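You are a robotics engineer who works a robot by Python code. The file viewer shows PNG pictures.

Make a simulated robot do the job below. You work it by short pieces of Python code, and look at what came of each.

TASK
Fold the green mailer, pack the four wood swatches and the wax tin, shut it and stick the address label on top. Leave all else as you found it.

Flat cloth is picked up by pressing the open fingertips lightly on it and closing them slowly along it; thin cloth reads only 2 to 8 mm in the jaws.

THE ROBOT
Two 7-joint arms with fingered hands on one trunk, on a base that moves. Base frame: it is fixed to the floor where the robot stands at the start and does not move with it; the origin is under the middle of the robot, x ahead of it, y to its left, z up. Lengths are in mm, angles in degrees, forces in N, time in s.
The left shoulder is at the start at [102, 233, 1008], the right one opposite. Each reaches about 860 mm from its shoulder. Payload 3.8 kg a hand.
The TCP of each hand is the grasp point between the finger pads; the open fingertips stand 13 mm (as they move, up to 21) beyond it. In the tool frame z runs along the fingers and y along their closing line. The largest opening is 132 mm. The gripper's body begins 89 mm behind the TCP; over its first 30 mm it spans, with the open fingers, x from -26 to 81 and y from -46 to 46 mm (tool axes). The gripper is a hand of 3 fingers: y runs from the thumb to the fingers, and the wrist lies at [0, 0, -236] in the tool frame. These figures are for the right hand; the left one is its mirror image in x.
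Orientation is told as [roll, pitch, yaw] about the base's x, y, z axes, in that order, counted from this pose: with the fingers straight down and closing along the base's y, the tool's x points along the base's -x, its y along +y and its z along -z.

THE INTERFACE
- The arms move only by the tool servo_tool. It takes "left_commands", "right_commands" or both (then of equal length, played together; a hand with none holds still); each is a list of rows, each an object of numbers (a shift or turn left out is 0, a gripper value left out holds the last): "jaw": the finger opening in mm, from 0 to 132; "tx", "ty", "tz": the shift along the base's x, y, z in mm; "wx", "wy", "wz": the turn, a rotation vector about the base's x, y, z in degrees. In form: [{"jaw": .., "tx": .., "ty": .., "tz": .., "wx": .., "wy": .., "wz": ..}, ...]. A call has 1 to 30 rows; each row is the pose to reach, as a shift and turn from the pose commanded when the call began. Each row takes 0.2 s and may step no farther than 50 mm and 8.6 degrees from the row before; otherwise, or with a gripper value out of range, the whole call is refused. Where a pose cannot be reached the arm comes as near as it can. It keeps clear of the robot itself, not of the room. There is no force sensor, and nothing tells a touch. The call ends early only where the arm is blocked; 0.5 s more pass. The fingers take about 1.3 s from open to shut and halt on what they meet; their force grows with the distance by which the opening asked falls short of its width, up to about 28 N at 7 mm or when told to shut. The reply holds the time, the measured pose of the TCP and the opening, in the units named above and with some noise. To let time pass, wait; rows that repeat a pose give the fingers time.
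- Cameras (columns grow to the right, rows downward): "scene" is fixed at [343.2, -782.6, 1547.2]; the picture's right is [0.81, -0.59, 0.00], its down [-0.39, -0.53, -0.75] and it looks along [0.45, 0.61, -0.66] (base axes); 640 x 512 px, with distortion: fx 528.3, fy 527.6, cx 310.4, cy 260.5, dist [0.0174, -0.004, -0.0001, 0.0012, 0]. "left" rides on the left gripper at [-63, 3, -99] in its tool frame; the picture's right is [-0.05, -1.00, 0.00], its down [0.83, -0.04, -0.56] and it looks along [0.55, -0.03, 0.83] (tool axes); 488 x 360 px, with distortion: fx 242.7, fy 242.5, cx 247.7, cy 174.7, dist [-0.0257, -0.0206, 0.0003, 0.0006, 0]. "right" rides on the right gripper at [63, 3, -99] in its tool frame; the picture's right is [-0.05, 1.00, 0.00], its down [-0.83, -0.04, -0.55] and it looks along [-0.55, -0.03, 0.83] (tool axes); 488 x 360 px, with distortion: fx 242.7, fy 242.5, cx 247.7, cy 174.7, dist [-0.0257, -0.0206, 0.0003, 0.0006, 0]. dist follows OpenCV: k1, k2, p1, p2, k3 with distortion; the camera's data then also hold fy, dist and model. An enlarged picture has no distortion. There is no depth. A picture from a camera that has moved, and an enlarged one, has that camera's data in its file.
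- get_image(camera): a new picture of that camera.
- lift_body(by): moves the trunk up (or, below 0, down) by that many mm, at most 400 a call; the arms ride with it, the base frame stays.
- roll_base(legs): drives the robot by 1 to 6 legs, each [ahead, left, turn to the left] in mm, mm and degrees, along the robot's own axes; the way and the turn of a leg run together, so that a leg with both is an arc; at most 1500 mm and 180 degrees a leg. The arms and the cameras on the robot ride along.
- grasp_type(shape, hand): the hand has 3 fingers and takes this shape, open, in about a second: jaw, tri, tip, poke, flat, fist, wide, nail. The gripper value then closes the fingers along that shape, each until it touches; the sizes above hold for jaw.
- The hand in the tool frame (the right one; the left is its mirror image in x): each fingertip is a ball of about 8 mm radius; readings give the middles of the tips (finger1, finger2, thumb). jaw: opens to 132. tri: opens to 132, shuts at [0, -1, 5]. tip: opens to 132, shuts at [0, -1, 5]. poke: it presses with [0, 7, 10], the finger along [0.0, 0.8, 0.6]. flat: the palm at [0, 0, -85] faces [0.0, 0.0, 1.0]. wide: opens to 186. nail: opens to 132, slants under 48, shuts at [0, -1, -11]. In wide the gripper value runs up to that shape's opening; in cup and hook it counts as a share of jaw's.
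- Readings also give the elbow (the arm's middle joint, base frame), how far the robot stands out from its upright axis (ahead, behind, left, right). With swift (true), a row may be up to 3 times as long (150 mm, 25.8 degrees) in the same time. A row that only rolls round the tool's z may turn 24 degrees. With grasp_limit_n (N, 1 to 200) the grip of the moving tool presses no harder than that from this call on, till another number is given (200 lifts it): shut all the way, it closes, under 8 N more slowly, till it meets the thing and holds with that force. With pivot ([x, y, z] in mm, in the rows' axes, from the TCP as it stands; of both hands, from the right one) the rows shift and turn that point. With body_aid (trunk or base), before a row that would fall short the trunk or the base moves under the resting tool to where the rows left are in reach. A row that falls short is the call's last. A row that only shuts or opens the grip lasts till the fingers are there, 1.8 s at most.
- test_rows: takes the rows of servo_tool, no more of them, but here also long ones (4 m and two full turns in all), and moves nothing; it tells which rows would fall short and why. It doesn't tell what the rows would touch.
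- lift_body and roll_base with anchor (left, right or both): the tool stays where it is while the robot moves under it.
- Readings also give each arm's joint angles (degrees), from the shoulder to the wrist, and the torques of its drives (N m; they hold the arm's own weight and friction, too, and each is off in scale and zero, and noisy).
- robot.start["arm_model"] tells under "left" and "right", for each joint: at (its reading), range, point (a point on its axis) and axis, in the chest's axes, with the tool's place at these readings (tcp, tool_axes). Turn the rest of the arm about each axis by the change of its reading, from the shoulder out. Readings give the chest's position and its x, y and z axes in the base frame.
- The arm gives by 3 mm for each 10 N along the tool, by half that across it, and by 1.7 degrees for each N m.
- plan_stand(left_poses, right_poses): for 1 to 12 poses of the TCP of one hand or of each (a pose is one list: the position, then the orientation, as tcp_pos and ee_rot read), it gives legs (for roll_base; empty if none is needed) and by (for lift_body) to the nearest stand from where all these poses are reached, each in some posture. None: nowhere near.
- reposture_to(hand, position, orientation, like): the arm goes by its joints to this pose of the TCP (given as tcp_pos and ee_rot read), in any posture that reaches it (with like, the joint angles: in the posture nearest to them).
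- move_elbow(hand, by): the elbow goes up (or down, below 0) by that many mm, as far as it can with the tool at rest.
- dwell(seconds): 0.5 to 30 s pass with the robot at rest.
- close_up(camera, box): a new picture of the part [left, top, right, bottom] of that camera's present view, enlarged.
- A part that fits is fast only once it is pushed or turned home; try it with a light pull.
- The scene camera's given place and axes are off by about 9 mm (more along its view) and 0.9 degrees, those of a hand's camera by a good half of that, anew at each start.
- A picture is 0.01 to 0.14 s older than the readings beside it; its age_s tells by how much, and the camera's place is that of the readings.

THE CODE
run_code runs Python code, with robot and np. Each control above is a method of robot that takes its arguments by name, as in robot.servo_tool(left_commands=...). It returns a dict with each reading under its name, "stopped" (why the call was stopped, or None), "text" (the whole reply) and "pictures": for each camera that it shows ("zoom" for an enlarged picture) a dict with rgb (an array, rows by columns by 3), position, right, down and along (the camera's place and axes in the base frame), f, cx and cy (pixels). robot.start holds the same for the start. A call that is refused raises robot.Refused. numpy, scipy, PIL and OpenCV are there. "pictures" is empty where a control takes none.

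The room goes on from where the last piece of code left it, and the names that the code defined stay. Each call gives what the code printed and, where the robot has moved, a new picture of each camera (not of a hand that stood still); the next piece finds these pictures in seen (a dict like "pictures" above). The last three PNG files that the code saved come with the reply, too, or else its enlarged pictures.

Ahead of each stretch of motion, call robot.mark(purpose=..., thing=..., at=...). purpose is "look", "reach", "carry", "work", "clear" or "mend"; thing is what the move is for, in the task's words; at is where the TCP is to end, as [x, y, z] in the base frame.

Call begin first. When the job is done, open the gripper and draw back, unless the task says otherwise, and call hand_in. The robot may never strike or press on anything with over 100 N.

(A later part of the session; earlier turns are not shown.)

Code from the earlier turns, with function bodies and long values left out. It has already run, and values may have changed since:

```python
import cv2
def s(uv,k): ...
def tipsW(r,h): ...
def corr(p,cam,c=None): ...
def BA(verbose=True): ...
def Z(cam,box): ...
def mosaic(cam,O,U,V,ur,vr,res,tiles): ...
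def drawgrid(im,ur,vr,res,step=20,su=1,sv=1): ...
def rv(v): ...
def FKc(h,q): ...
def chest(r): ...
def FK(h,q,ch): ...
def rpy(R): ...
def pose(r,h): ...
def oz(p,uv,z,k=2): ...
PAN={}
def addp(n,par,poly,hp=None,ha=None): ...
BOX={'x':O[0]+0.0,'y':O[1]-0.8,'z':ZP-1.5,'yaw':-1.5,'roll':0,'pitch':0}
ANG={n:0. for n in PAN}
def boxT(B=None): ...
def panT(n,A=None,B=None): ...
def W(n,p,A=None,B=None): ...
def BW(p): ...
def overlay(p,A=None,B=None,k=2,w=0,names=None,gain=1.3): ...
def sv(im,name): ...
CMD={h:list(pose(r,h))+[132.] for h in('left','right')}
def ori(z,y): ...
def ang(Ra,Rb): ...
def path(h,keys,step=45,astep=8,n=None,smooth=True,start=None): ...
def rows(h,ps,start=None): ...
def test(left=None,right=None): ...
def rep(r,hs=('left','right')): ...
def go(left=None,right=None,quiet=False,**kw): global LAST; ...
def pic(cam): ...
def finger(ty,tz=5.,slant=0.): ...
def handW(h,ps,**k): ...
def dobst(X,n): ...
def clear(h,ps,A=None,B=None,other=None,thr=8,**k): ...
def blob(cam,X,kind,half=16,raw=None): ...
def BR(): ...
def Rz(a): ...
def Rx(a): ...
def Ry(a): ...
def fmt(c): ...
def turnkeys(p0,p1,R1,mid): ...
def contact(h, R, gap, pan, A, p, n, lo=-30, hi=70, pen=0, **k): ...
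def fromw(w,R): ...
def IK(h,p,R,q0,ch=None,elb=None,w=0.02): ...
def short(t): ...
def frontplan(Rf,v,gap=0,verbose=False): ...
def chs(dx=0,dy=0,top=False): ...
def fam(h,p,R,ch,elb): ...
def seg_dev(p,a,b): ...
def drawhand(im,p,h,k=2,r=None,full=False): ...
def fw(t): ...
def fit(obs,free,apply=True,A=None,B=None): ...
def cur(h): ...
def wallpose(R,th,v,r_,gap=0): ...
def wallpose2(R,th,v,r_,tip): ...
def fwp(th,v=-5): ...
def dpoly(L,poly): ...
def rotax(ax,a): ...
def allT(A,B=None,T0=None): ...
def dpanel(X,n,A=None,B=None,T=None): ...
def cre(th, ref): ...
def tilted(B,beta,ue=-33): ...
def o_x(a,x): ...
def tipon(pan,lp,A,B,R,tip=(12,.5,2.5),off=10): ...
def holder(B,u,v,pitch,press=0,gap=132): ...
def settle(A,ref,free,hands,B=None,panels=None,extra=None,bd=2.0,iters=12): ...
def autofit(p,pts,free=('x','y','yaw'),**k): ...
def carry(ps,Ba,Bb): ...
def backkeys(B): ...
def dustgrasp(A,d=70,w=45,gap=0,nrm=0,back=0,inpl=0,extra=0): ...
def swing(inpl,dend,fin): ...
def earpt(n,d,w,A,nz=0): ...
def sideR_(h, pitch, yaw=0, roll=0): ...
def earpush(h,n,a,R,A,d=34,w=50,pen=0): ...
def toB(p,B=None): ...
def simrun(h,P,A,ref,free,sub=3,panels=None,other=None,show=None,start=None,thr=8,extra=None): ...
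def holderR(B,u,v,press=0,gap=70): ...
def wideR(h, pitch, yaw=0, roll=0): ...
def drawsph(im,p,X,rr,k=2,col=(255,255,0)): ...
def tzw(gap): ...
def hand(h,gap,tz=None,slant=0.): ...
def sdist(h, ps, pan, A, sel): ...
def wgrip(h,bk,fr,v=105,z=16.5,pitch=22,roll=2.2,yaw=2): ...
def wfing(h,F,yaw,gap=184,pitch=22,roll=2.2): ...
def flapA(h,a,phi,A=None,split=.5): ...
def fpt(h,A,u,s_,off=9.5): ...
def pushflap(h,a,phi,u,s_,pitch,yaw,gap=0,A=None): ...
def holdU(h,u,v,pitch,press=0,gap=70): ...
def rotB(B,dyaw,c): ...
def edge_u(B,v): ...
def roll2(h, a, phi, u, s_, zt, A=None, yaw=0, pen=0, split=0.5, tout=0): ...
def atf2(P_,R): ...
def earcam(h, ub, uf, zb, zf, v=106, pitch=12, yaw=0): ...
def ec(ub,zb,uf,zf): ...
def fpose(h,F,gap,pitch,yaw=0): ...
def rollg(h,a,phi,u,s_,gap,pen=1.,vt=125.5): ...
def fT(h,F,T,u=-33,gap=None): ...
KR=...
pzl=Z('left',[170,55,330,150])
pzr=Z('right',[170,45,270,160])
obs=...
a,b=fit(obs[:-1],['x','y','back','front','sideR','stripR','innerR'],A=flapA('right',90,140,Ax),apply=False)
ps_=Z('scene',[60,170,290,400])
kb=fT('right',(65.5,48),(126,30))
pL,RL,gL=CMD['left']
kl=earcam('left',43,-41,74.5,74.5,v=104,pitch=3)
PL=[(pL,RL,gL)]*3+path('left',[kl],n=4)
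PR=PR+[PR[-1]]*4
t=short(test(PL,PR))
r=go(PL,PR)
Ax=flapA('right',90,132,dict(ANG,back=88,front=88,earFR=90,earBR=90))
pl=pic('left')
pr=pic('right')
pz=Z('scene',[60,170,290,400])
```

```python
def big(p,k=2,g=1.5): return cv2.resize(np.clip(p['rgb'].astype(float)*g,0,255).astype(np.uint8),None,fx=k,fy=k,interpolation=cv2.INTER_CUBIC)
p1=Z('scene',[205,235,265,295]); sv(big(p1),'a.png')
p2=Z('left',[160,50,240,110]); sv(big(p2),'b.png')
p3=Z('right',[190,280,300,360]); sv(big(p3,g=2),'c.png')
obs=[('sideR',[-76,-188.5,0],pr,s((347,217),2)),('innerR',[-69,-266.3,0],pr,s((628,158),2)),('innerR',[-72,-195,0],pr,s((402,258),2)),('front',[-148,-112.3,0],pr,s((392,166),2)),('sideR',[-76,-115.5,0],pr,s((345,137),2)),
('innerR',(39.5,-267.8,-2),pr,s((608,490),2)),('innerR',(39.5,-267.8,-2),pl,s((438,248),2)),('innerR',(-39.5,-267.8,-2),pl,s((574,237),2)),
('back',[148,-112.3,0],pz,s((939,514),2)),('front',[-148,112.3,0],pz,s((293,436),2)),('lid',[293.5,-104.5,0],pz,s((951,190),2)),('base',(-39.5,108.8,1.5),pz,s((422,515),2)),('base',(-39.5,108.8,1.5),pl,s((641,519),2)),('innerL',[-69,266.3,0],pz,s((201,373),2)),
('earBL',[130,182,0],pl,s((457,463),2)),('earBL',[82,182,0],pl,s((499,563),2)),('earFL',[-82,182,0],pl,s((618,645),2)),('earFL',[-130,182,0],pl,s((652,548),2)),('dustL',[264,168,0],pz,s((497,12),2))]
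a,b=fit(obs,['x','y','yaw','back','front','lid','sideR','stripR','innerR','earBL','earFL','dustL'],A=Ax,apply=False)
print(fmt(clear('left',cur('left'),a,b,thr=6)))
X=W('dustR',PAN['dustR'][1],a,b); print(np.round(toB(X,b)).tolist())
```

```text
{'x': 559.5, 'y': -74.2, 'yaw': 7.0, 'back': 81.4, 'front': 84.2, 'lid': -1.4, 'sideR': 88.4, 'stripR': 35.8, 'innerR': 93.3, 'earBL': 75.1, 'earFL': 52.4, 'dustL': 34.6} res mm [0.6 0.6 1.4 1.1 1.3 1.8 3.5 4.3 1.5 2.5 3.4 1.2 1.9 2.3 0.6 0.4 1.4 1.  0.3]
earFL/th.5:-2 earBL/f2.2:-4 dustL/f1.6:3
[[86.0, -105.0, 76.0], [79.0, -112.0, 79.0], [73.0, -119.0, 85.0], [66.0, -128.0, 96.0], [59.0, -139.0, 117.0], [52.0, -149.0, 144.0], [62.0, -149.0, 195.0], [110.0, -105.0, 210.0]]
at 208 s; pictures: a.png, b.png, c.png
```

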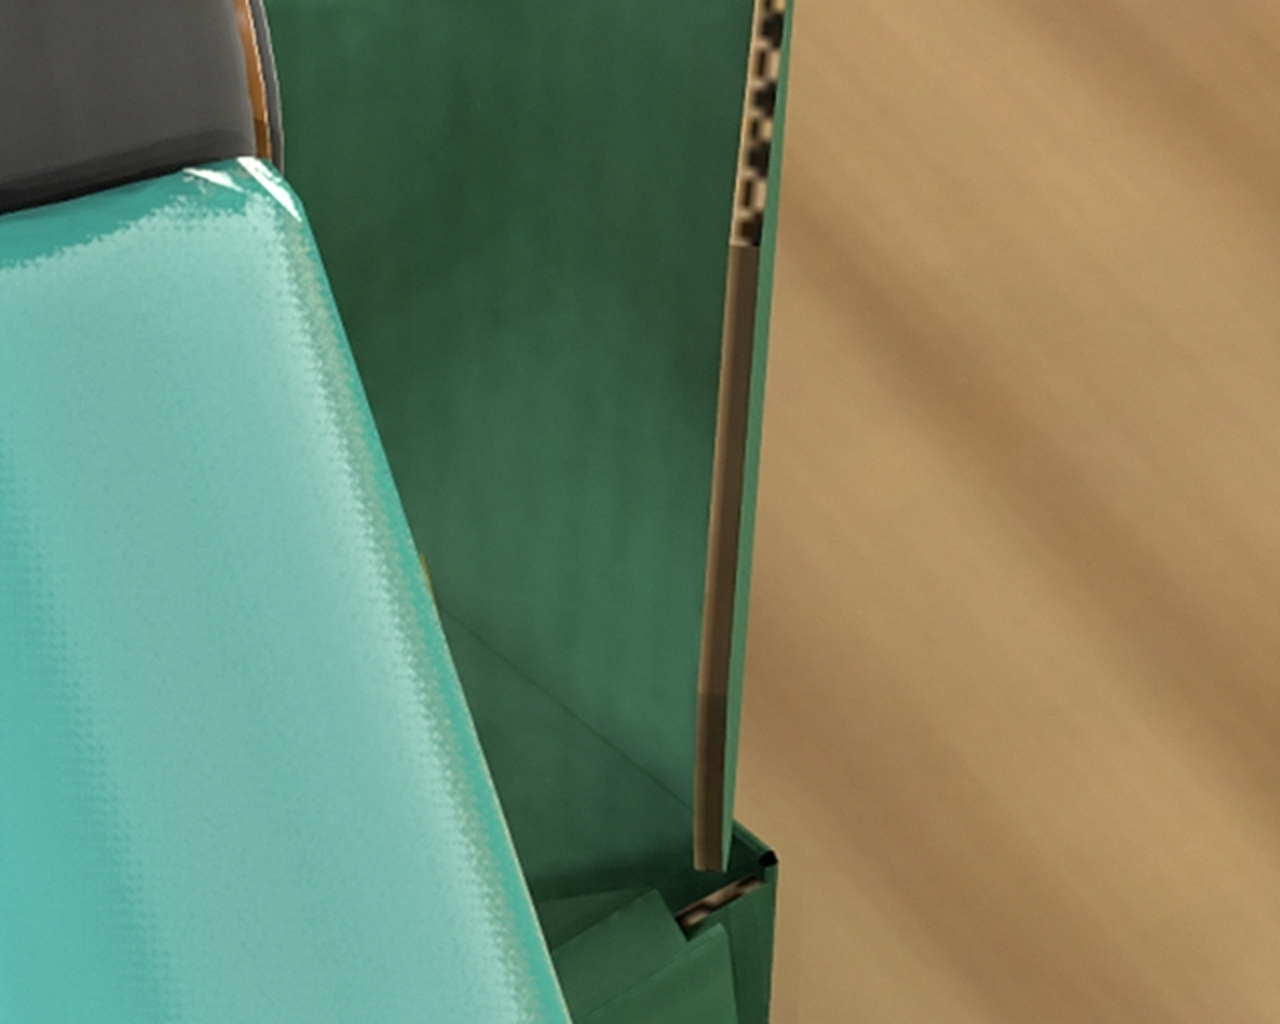

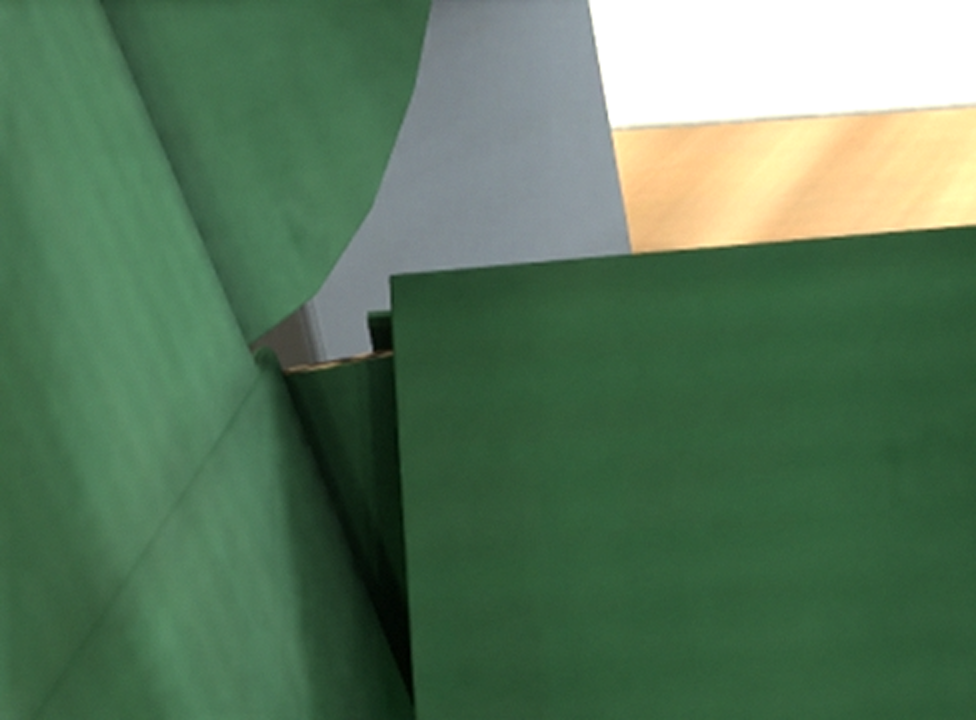

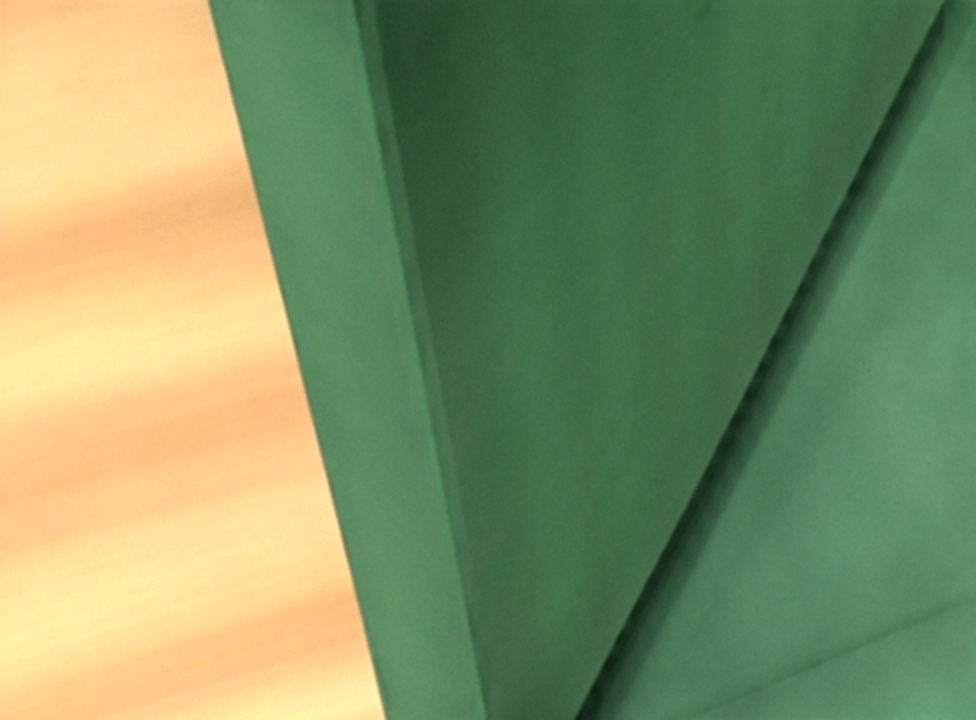

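```python
BOX.update(b); ANG.update(a); RB=boxT()[0]
kb=fT('right',(62.5,69),(126,33))
PR=path('right',[kb],n=3)
pL,RL,gL=CMD['left']
kl=(pL+[0,0,-3.5]+RB[:,0]*1,rv(RB[:,1]*1.0)@RL,gL)
PL=[(pL,RL,gL)]*3+path('left',[kl],n=2)
PR=PR+[PR[-1]]*2
t=short(test(PL,PR)); print(t); assert t.startswith('every')
robot.mark(purpose='mend',thing='free the ears from the fold and bring the front and back walls of the green mailer fully upright',at=[float(x) for x in PL[-1][0]])
r=go(PL,PR)
Ax=flapA('right',90,110,dict(ANG,back=88,front=88,earFR=90,earBR=90),split=.33)
pl=pic('left'); pr=pic('right'); sv(overlay(pr,Ax,BOX,k=2),'c.png'); sv(overlay(pl,Ax,BOX,k=2),'b.png')
pz=Z('scene',[60,170,290,400]); sv(overlay(pz,Ax,BOX,k=2),'a.png')
print(np.round(toB(tipsW(r,'right')),1),np.round(toB(tipsW(r,'left')),1))
```

```text
every row is in reach
NOTE ["left joints allow a turn about the tool's z of: [190.0, -190.0]", "right joints allow a turn about the tool's z of: [200.0, -140.0]"]
left tcp [549.6  35.4 884.8] err [0.2 1.8 6.7] aerr [ 0.3 -0.4 -0.1] gap 60.6 tips [[-11.9, 39.8, 4.8], [11.6, 39.9, 5.5], [0.2, -38.2, 3.3]] 
    q [29.6, 53.8, -12.8, 106.4, 135.0, -55.4, 0.1] tau [2.63, 7.66, 0.24, 1.85, -1.96, -0.55, 0.05] elbow [256.0, 394.2, 887.3]
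right tcp [ 539.9 -174.9  857.8] err [ 1.5 -0.7  1.6] aerr [-0.  -0.1 -0.2] gap 53.6 tips [[12.5, 33.0, 5.3], [-12.4, 32.7, 4.4], [0.1, -35.9, 4.1]] 
    q [68.5, 58.5, -37.4, 117.9, 90.3, -80.3, -30.7] tau [12.14, 5.27, 5.83, 2.07, 0.48, 0.7, 0.04] elbow [406.5, -540.2, 986.6]
t 209.9 stopped None chest [144.3, -91.5, 1101.8]
[[ -44.1  -66.3   68.5]
 [ -19.2  -67.    69.2]
 [ -31.8 -126.9   35.7]] [[ 41.3 103.6 100.7]
 [ 44.5 104.2  77.4]
 [-34.4 107.5  78.4]]
at 210 s; pictures: scene, right, left, c.png, b.png, a.png
```

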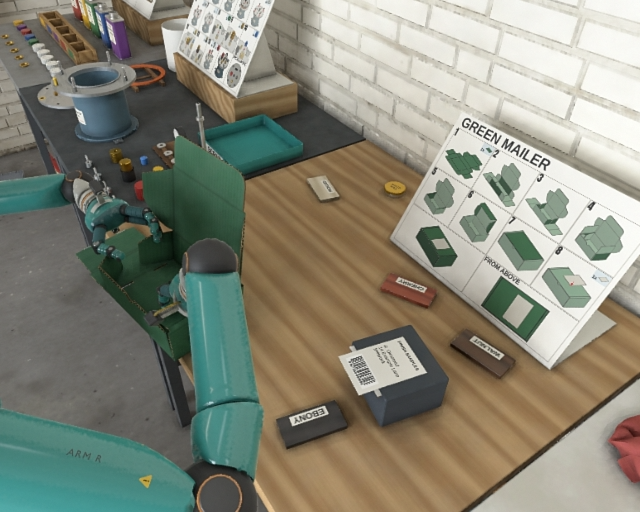

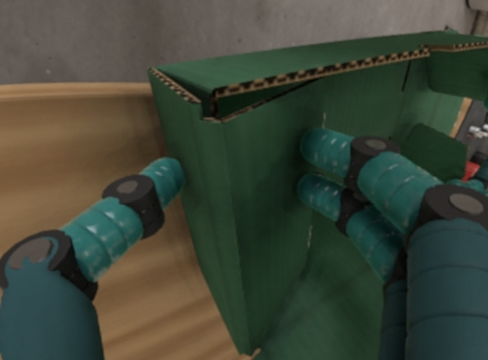

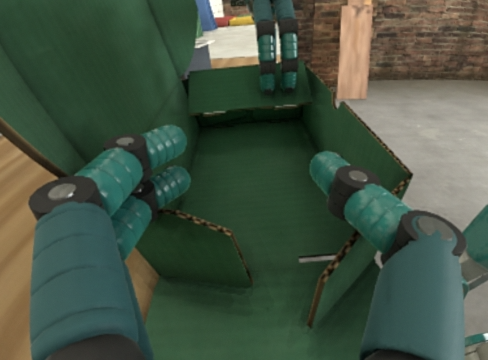

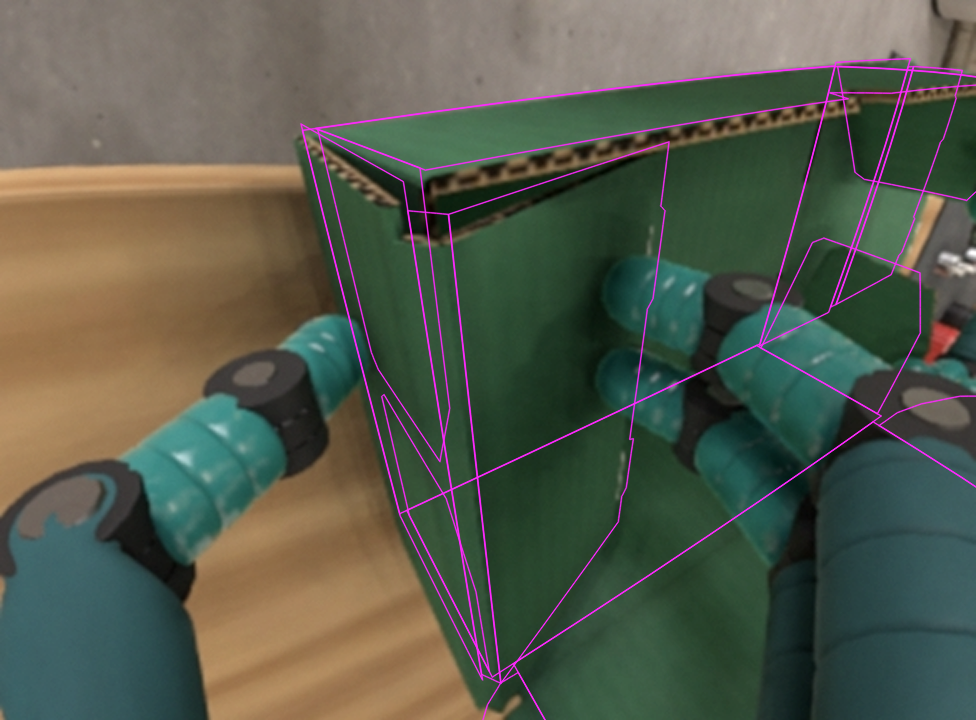

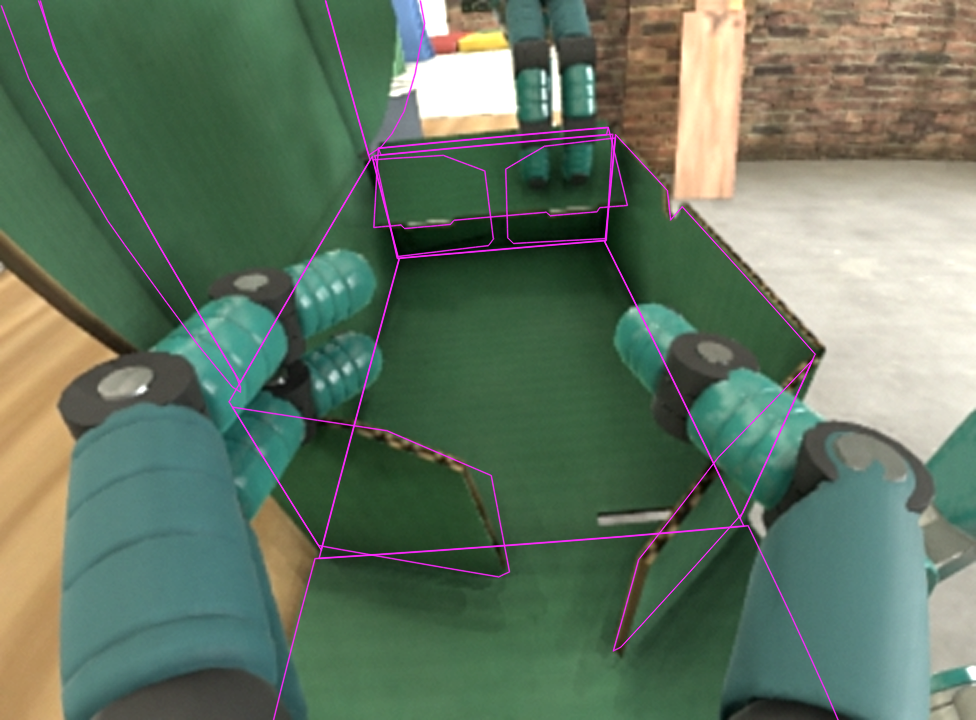

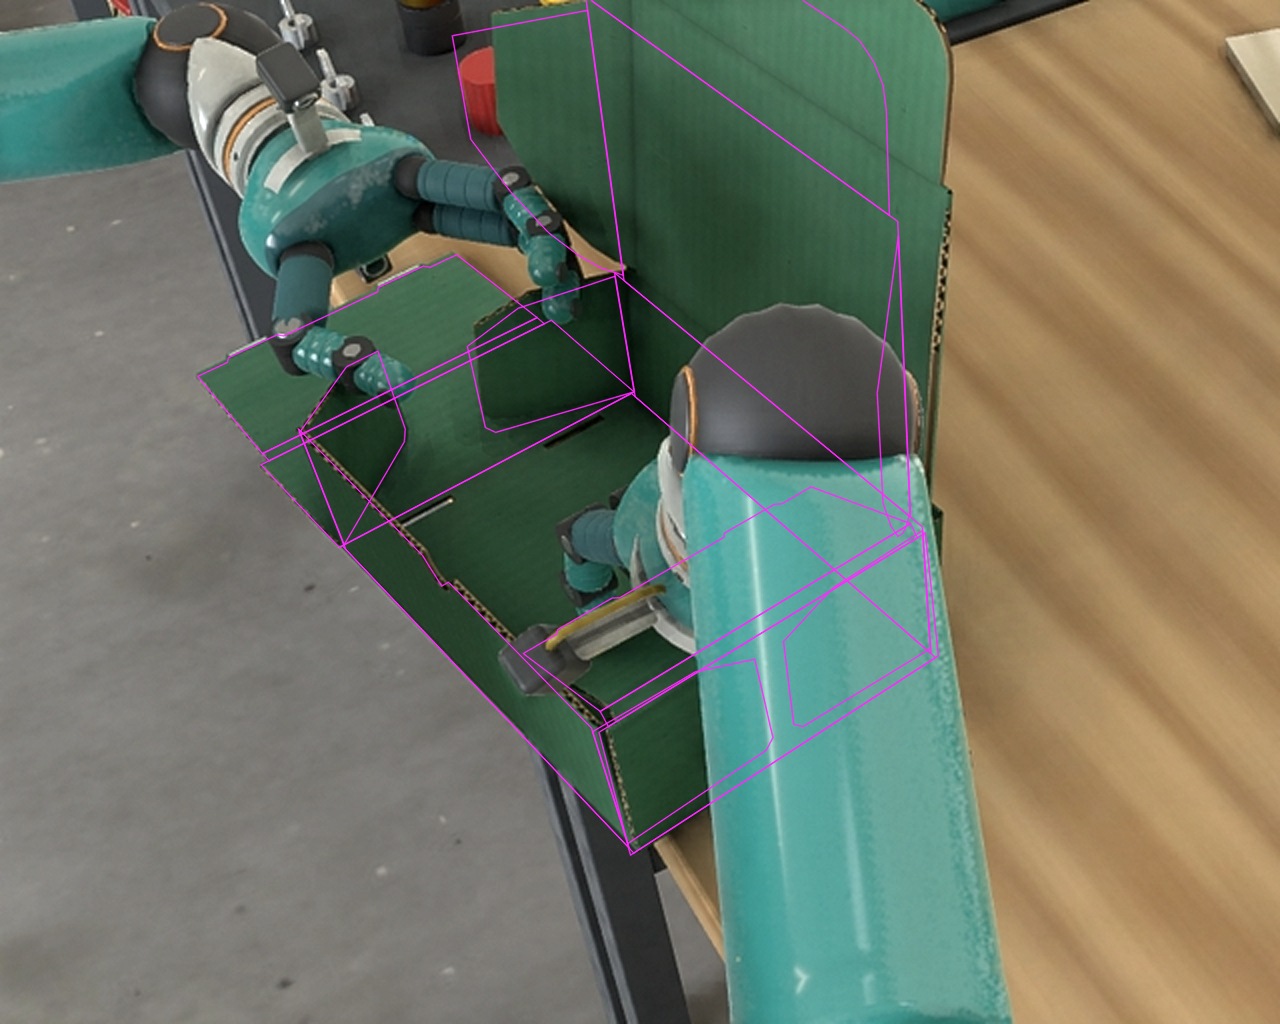

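```python
pL,RL,gL=CMD['left']
PL=[(pL-RB[:,0]*5.5*t+[0,0,1.0*t],RL,gL-11*t) for t in(.35,.7,1)]
robot.mark(purpose='mend',thing='bring the back wall of the green mailer fully upright',at=[float(x) for x in PL[-1][0]])
r=go(PL,None)
pl=pic('left'); pr=pic('right'); sv(overlay(pr,Ax,BOX,k=2),'c.png'); sv(overlay(pl,Ax,BOX,k=2),'b.png')
pz=Z('scene',[60,170,290,400]); sv(overlay(pz,Ax,BOX,k=2),'a.png')
print(np.round(toB(tipsW(r,'right')),1),np.round(toB(tipsW(r,'left')),1))
```

```text
NOTE ["left joints allow a turn about the tool's z of: [190.0, -190.0]"]
left tcp [546.3  32.8 881.9] err [ 2.4 -0.1  2.8] aerr [ 0.3 -0.8 -0. ] gap 42.6 tips [[-12.1, 26.7, 4.7], [12.0, 31.9, 5.0], [0.2, -24.8, 2.7]] 
    q [28.8, 53.7, -12.6, 107.4, 134.7, -54.8, -0.1] tau [3.28, 7.58, 1.91, 2.36, -0.58, -1.0, 0.14] elbow [246.2, 394.2, 887.4]
t 211.3 stopped None chest [144.8, -91.6, 1101.7]
[[ -43.1  -65.3   69.5]
 [ -19.3  -64.9   69.2]
 [ -31.7 -126.9   36.1]] [[ 24.6 101.9  96.4]
 [ 33.1 102.7  73.3]
 [-24.6 105.6  77.2]]
at 212 s; pictures: scene, left, c.png, b.png, a.png
```

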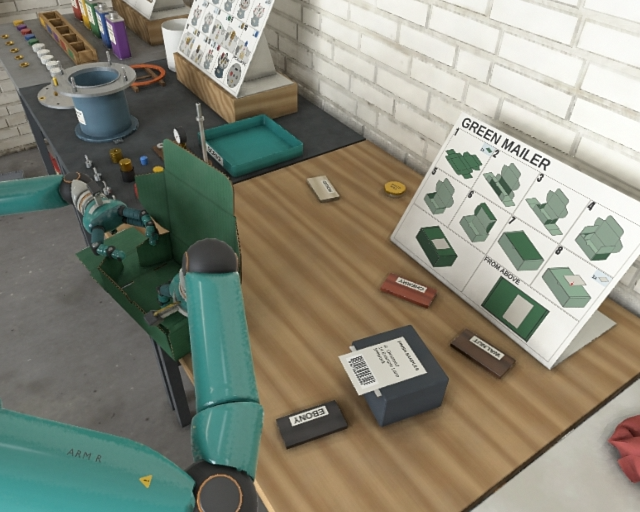

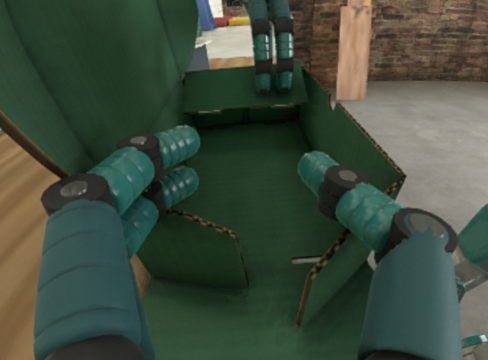

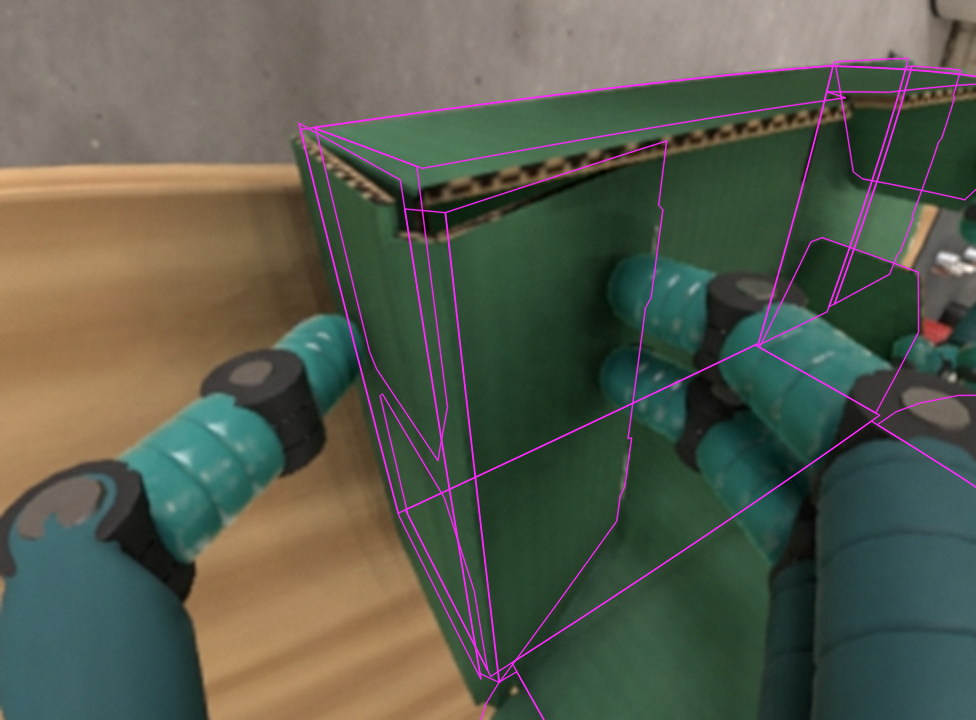

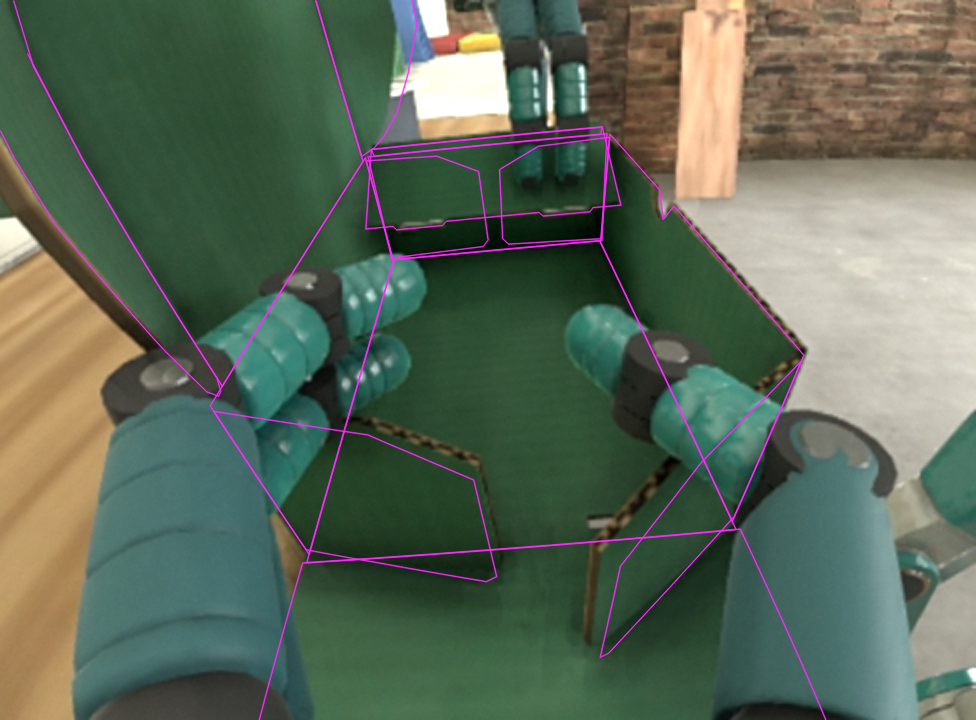

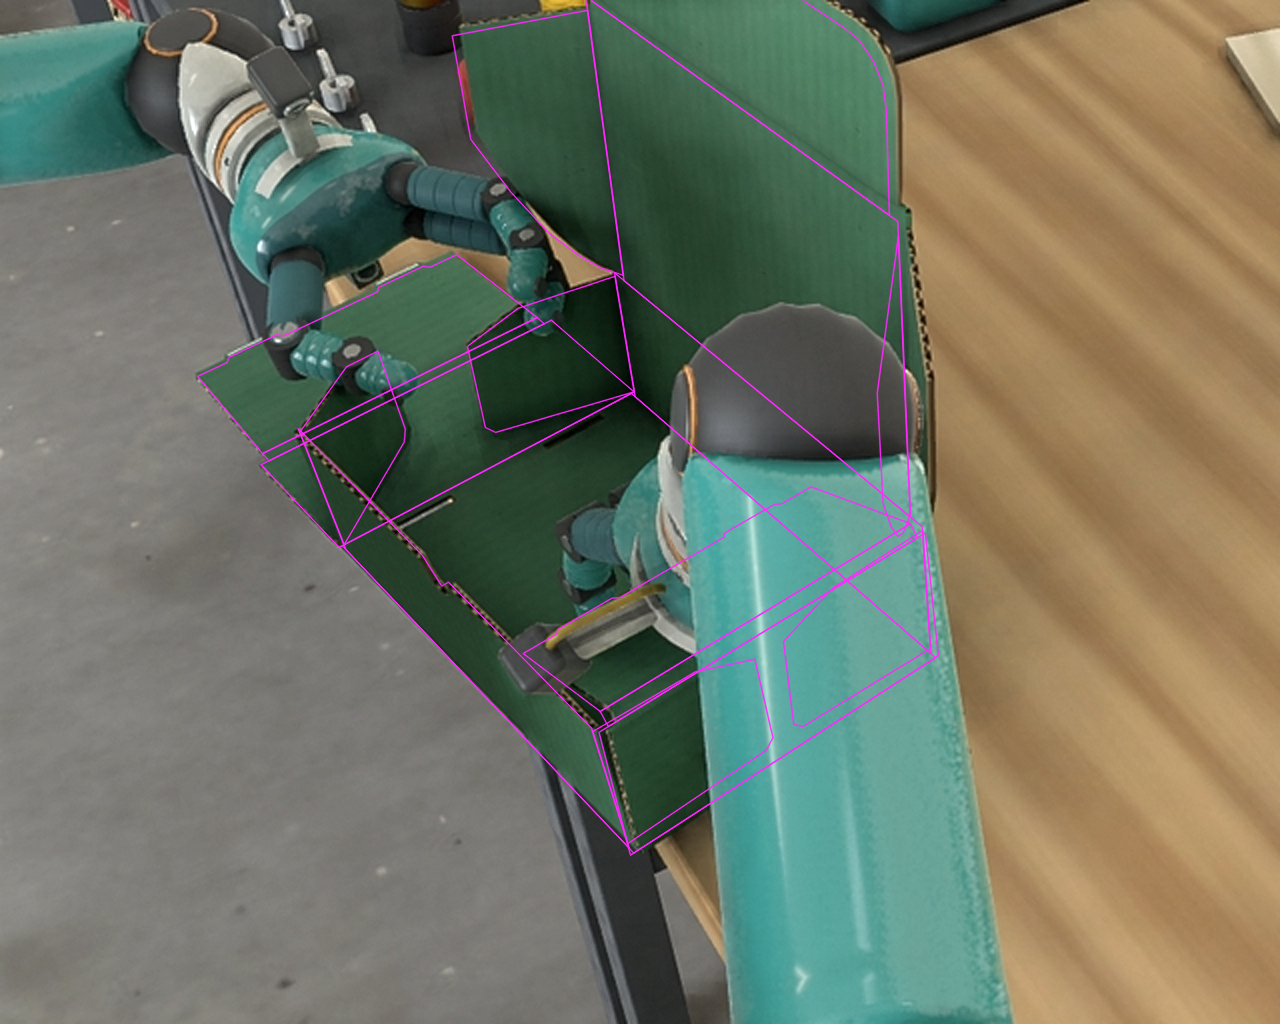

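```python
BOX['y']-=1.0
KR=[fT('right',(64,56),(125.5,30)),fT('right',(70,43),(125.5,27)),fT('right',(82,30),(125.5,25)),fT('right',(88,27),(125,24))]
PR=path('right',KR,n=8)
pL,RL,gL=CMD['left']
PL=[(pL+RB[:,0]*0.5,RL,44)]*len(PR)
t=short(test(PL,PR)); print(t); assert t.startswith('every')
robot.mark(purpose='work',thing='roll the right inner wall of the green mailer down against the ears',at=[float(x) for x in PR[-1][0]])
r=go(PL,PR)
Ax=flapA('right',90,164,dict(ANG,back=88,front=88,earFR=90,earBR=90),split=.44)
pl=pic('left'); pr=pic('right'); sv(overlay(pr,Ax,BOX,k=2),'c.png')
pzl=Z('left',[170,55,330,150]); sv(big(pzl),'b.png')
pz=Z('scene',[60,170,290,400]); sv(overlay(pz,Ax,BOX,k=2),'a.png')
print(np.round(toB(tipsW(r,'right')),1),np.round(toB(tipsW(r,'left')),1))
```

```text
every row is in reach
NOTE ["left joints allow a turn about the tool's z of: [190.0, -190.0]", "right joints allow a turn about the tool's z of: [190.0, -150.0]"]
left tcp [547.2  35.8 884.7] err [2.8 2.9 5.6] aerr [ 0.5 -0.3 -0.5] gap 39.1 tips [[-12.5, 29.1, 5.9], [11.7, 26.6, 4.8], [-0.1, -25.9, 4.3]] 
    q [29.2, 54.1, -12.6, 107.1, 135.1, -55.4, 0.6] tau [2.63, 7.56, 0.13, 1.66, -1.68, -0.88, -0.08] elbow [251.7, 398.0, 890.8]
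right tcp [ 540.3 -183.3  834.1] err [0.6 2.  2.7] aerr [ 0.2 -0.3 -0.1] gap 29.2 tips [[12.8, 20.0, 4.5], [-11.7, 20.4, 4.4], [0.6, -20.3, 2.7]] 
    q [82.4, 50.6, -51.8, 116.9, 79.0, -98.0, -17.6] tau [11.01, 5.55, 3.33, 0.24, -0.08, -0.74, 0.02] elbow [458.8, -482.5, 1009.6]
t 214.2 stopped None chest [144.1, -90.8, 1101.8]
[[ -44.9  -84.7   30.3]
 [ -20.4  -84.3   30.6]
 [ -32.7 -125.    28.8]] [[ 28.3 104.2  99.7]
 [ 29.1 106.7  75.4]
 [-24.5 108.1  80.2]]
at 214 s; pictures: scene, right, left, c.png, b.png, a.png
```

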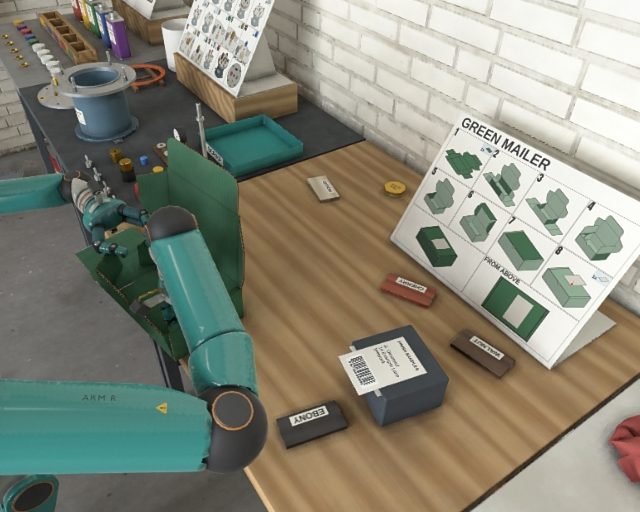

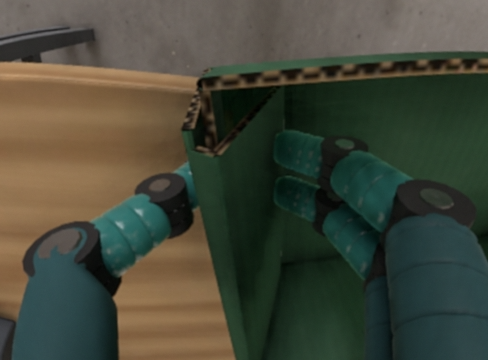

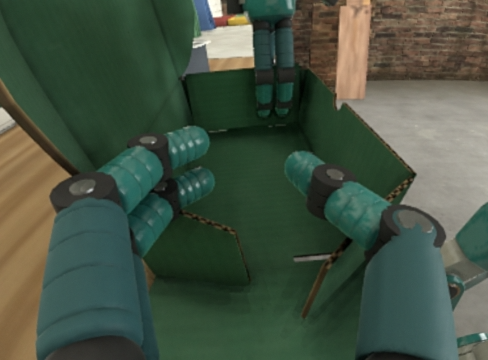

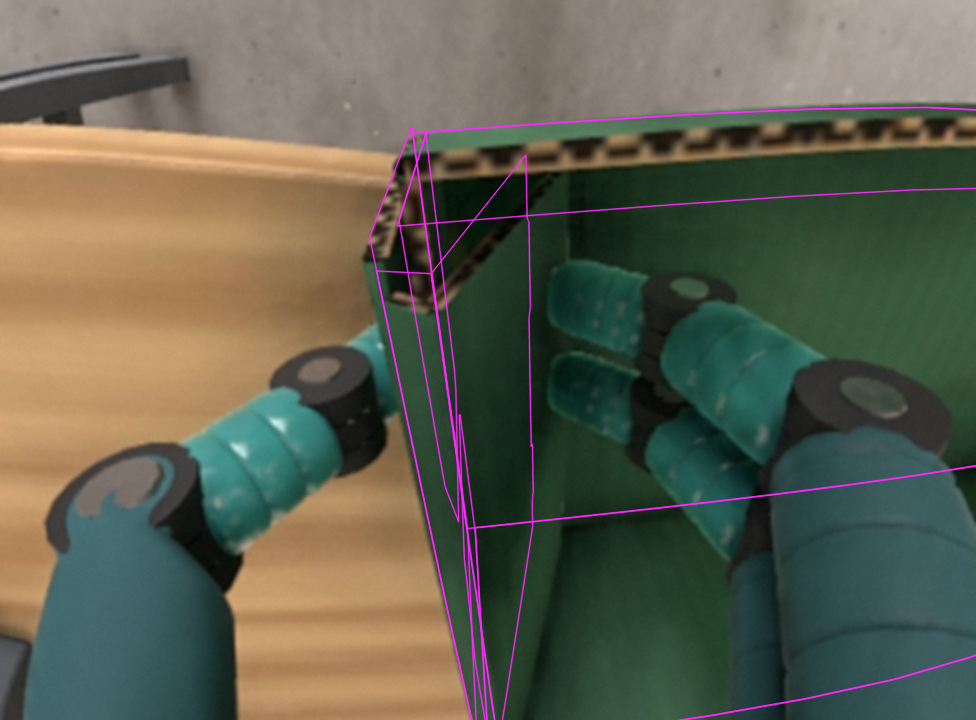

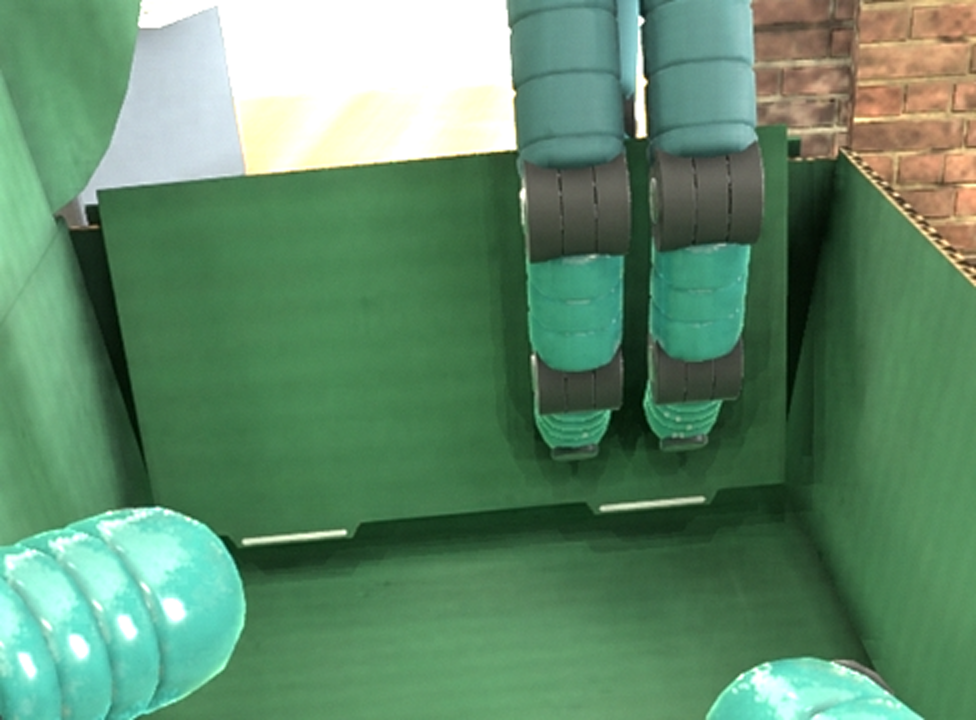

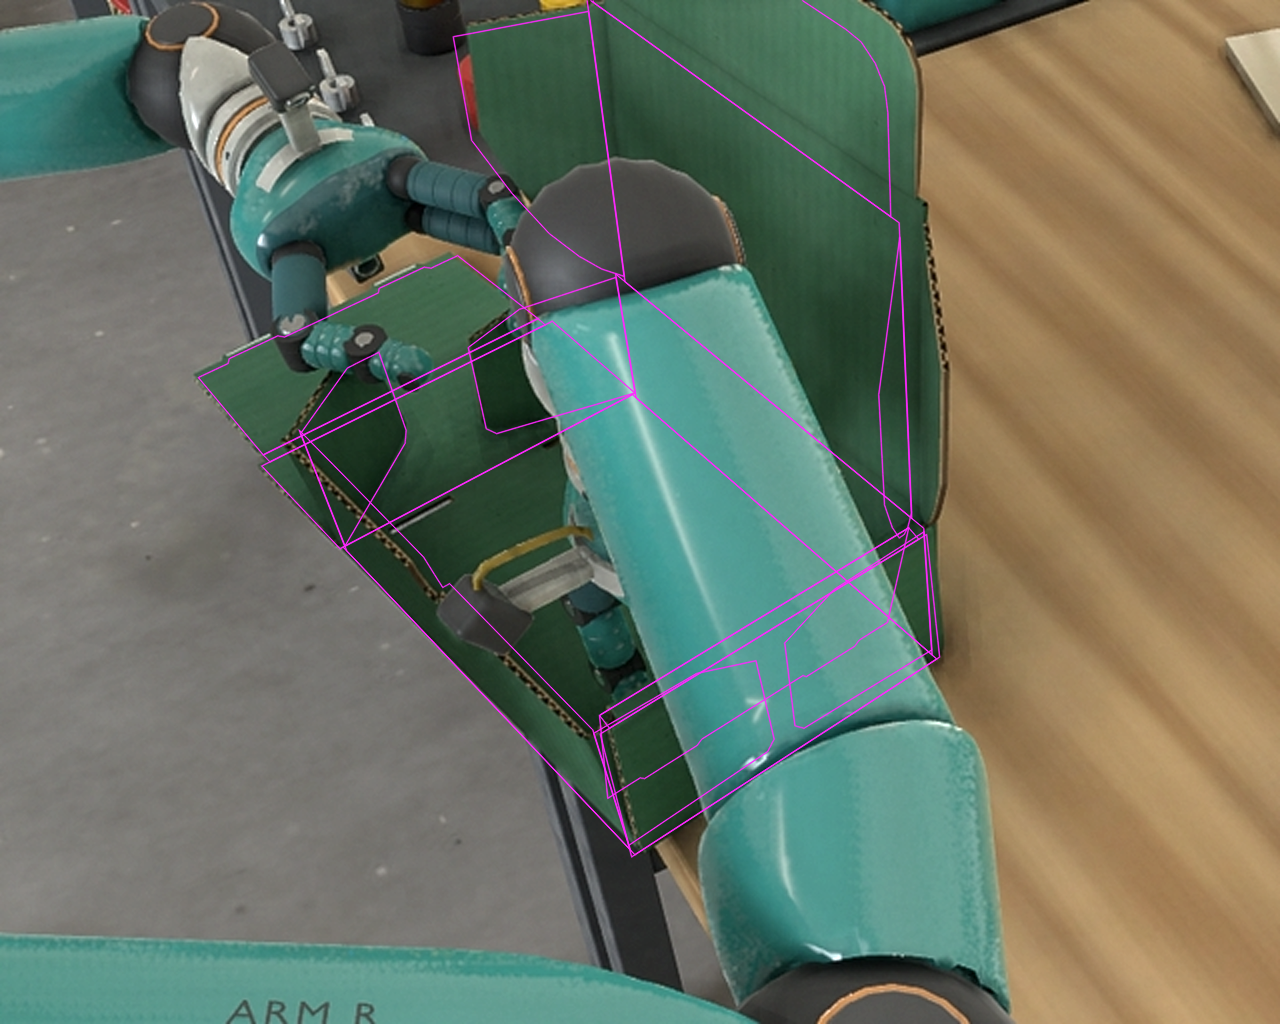

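```python
import inspect
print(BOX,ANG)
for h in ('left','right'):
    print(h,CMD[h][0],toB(CMD[h][0]),rpy(CMD[h][1]),CMD[h][2])
p=pic('scene'); pl=pic('left'); pr=pic('right')
sv(big(pl,2,1.3),'l.png'); sv(big(pr,2,1.3),'r.png'); sv(big(p,2,1.0),'s.png')
```

```text
{'x': np.float64(559.4585719761803), 'y': np.float64(-75.1509178370199), 'z': 800.9, 'yaw': np.float64(6.970638940060764), 'roll': 0, 'pitch': 0} {'base': 0.0, 'front': np.float64(84.1941985615918), 'back': np.float64(81.38806875040176), 'lid': np.float64(-1.4424091580503027), 'tuck': -1, 'earFL': np.float64(52.360279003323434), 'earBL': np.float64(75.05317941562538), 'sideL': 0, 'stripL': 0.0, 'innerL': 0.0, 'dustL': np.float64(34.557756965806504), 'earFR': 90, 'earBR': 90, 'sideR': np.float64(88.3996330130324), 'stripR': np.float64(35.84984395679636), 'innerR': np.float64(93.31663848633116), 'dustR': 45}
left [544.4  32.9 879.1] [ -1.8 109.1  78.2] [  67.6  -82.2 -151.6] 44
right [ 539.7 -185.3  831.4] [ -33.  -106.9   30.5] [4.6 0.  7. ] 20.12142238654117
at 214 s; pictures: l.png, r.png, s.png
```

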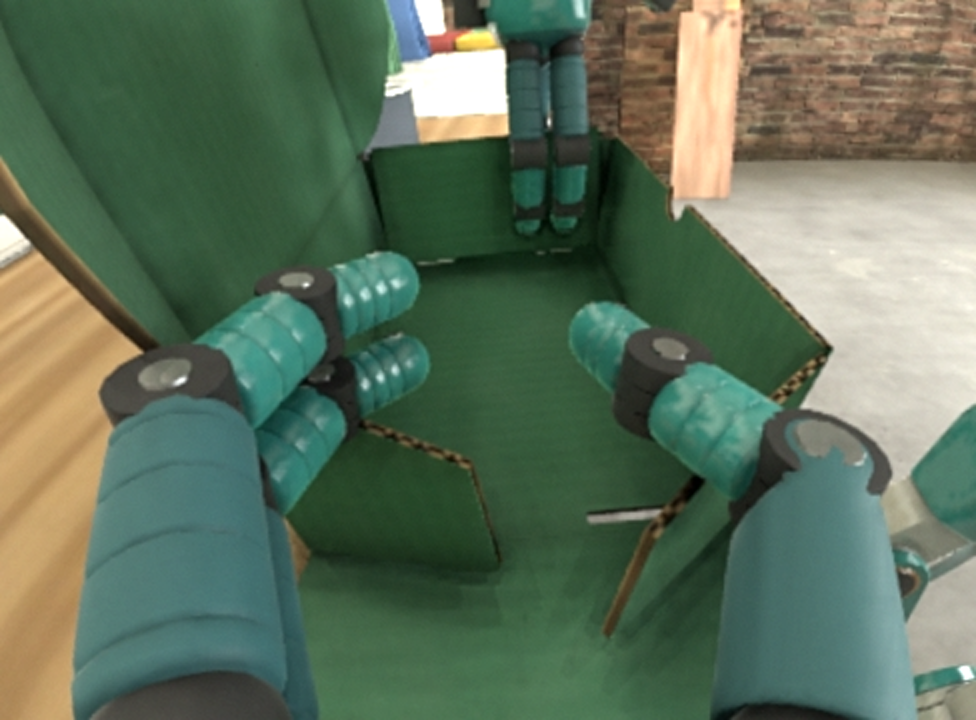

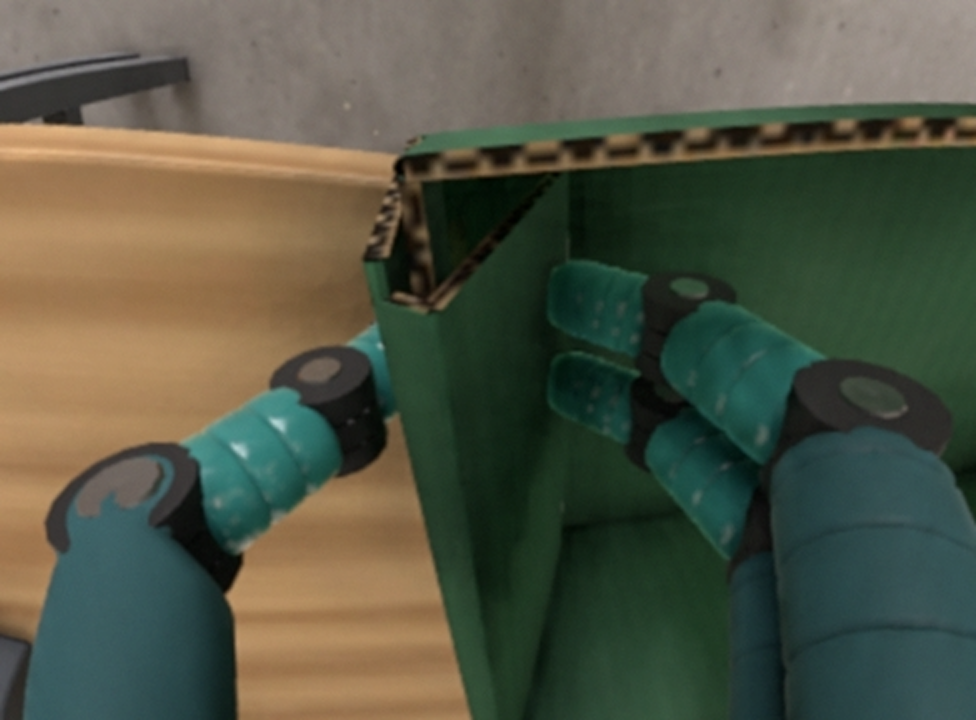

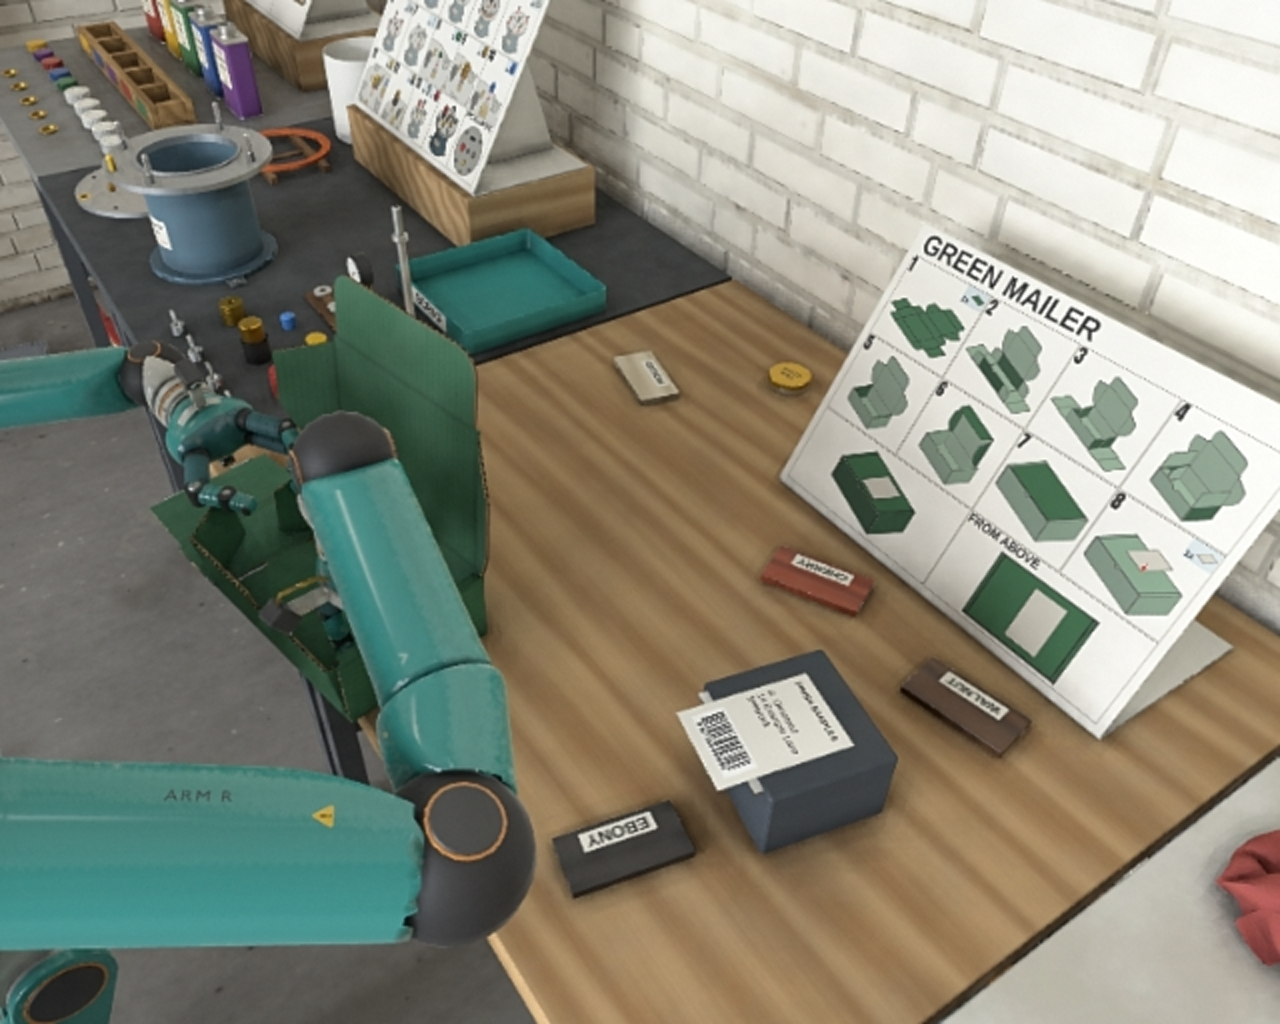

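```python
k1=fT('right',(93,25),(125,24))
robot.mark(purpose='work',thing='green mailer: right inner wall',at=list(map(float,k1[0])))
r=go(right=path('right',[k1],n=2))
print([toB(t) for t in tipsW(r,'right')])
sv(big(Z('left',[170,55,330,150]),1,1.7),'zl.png'); sv(big(pic('right'),2,1.5),'r.png')
```

```text
NOTE ["right joints allow a turn about the tool's z of: [190.0, -150.0]"]
right tcp [ 540.6 -185.7  834.7] err [0.7 1.8 4.3] aerr [ 0.6 -0.4  0. ] gap 27.9 tips [[12.2, 19.7, 3.1], [-11.9, 19.3, 3.8], [0.5, -18.6, 1.9]] 
    q [83.5, 49.8, -53.0, 116.7, 78.2, -99.7, -16.6] tau [9.95, 5.93, 2.76, 0.8, 0.09, -1.06, -0.01] elbow [463.1, -476.7, 1015.5]
t 215.1 stopped None chest [144.1, -90.7, 1101.7]
[array([-44.3, -87.6,  31.4]), array([-20.2, -88. ,  30.9]), array([ -32.6, -126. ,   31.2])]
at 215 s; pictures: scene, zl.png, r.png
```

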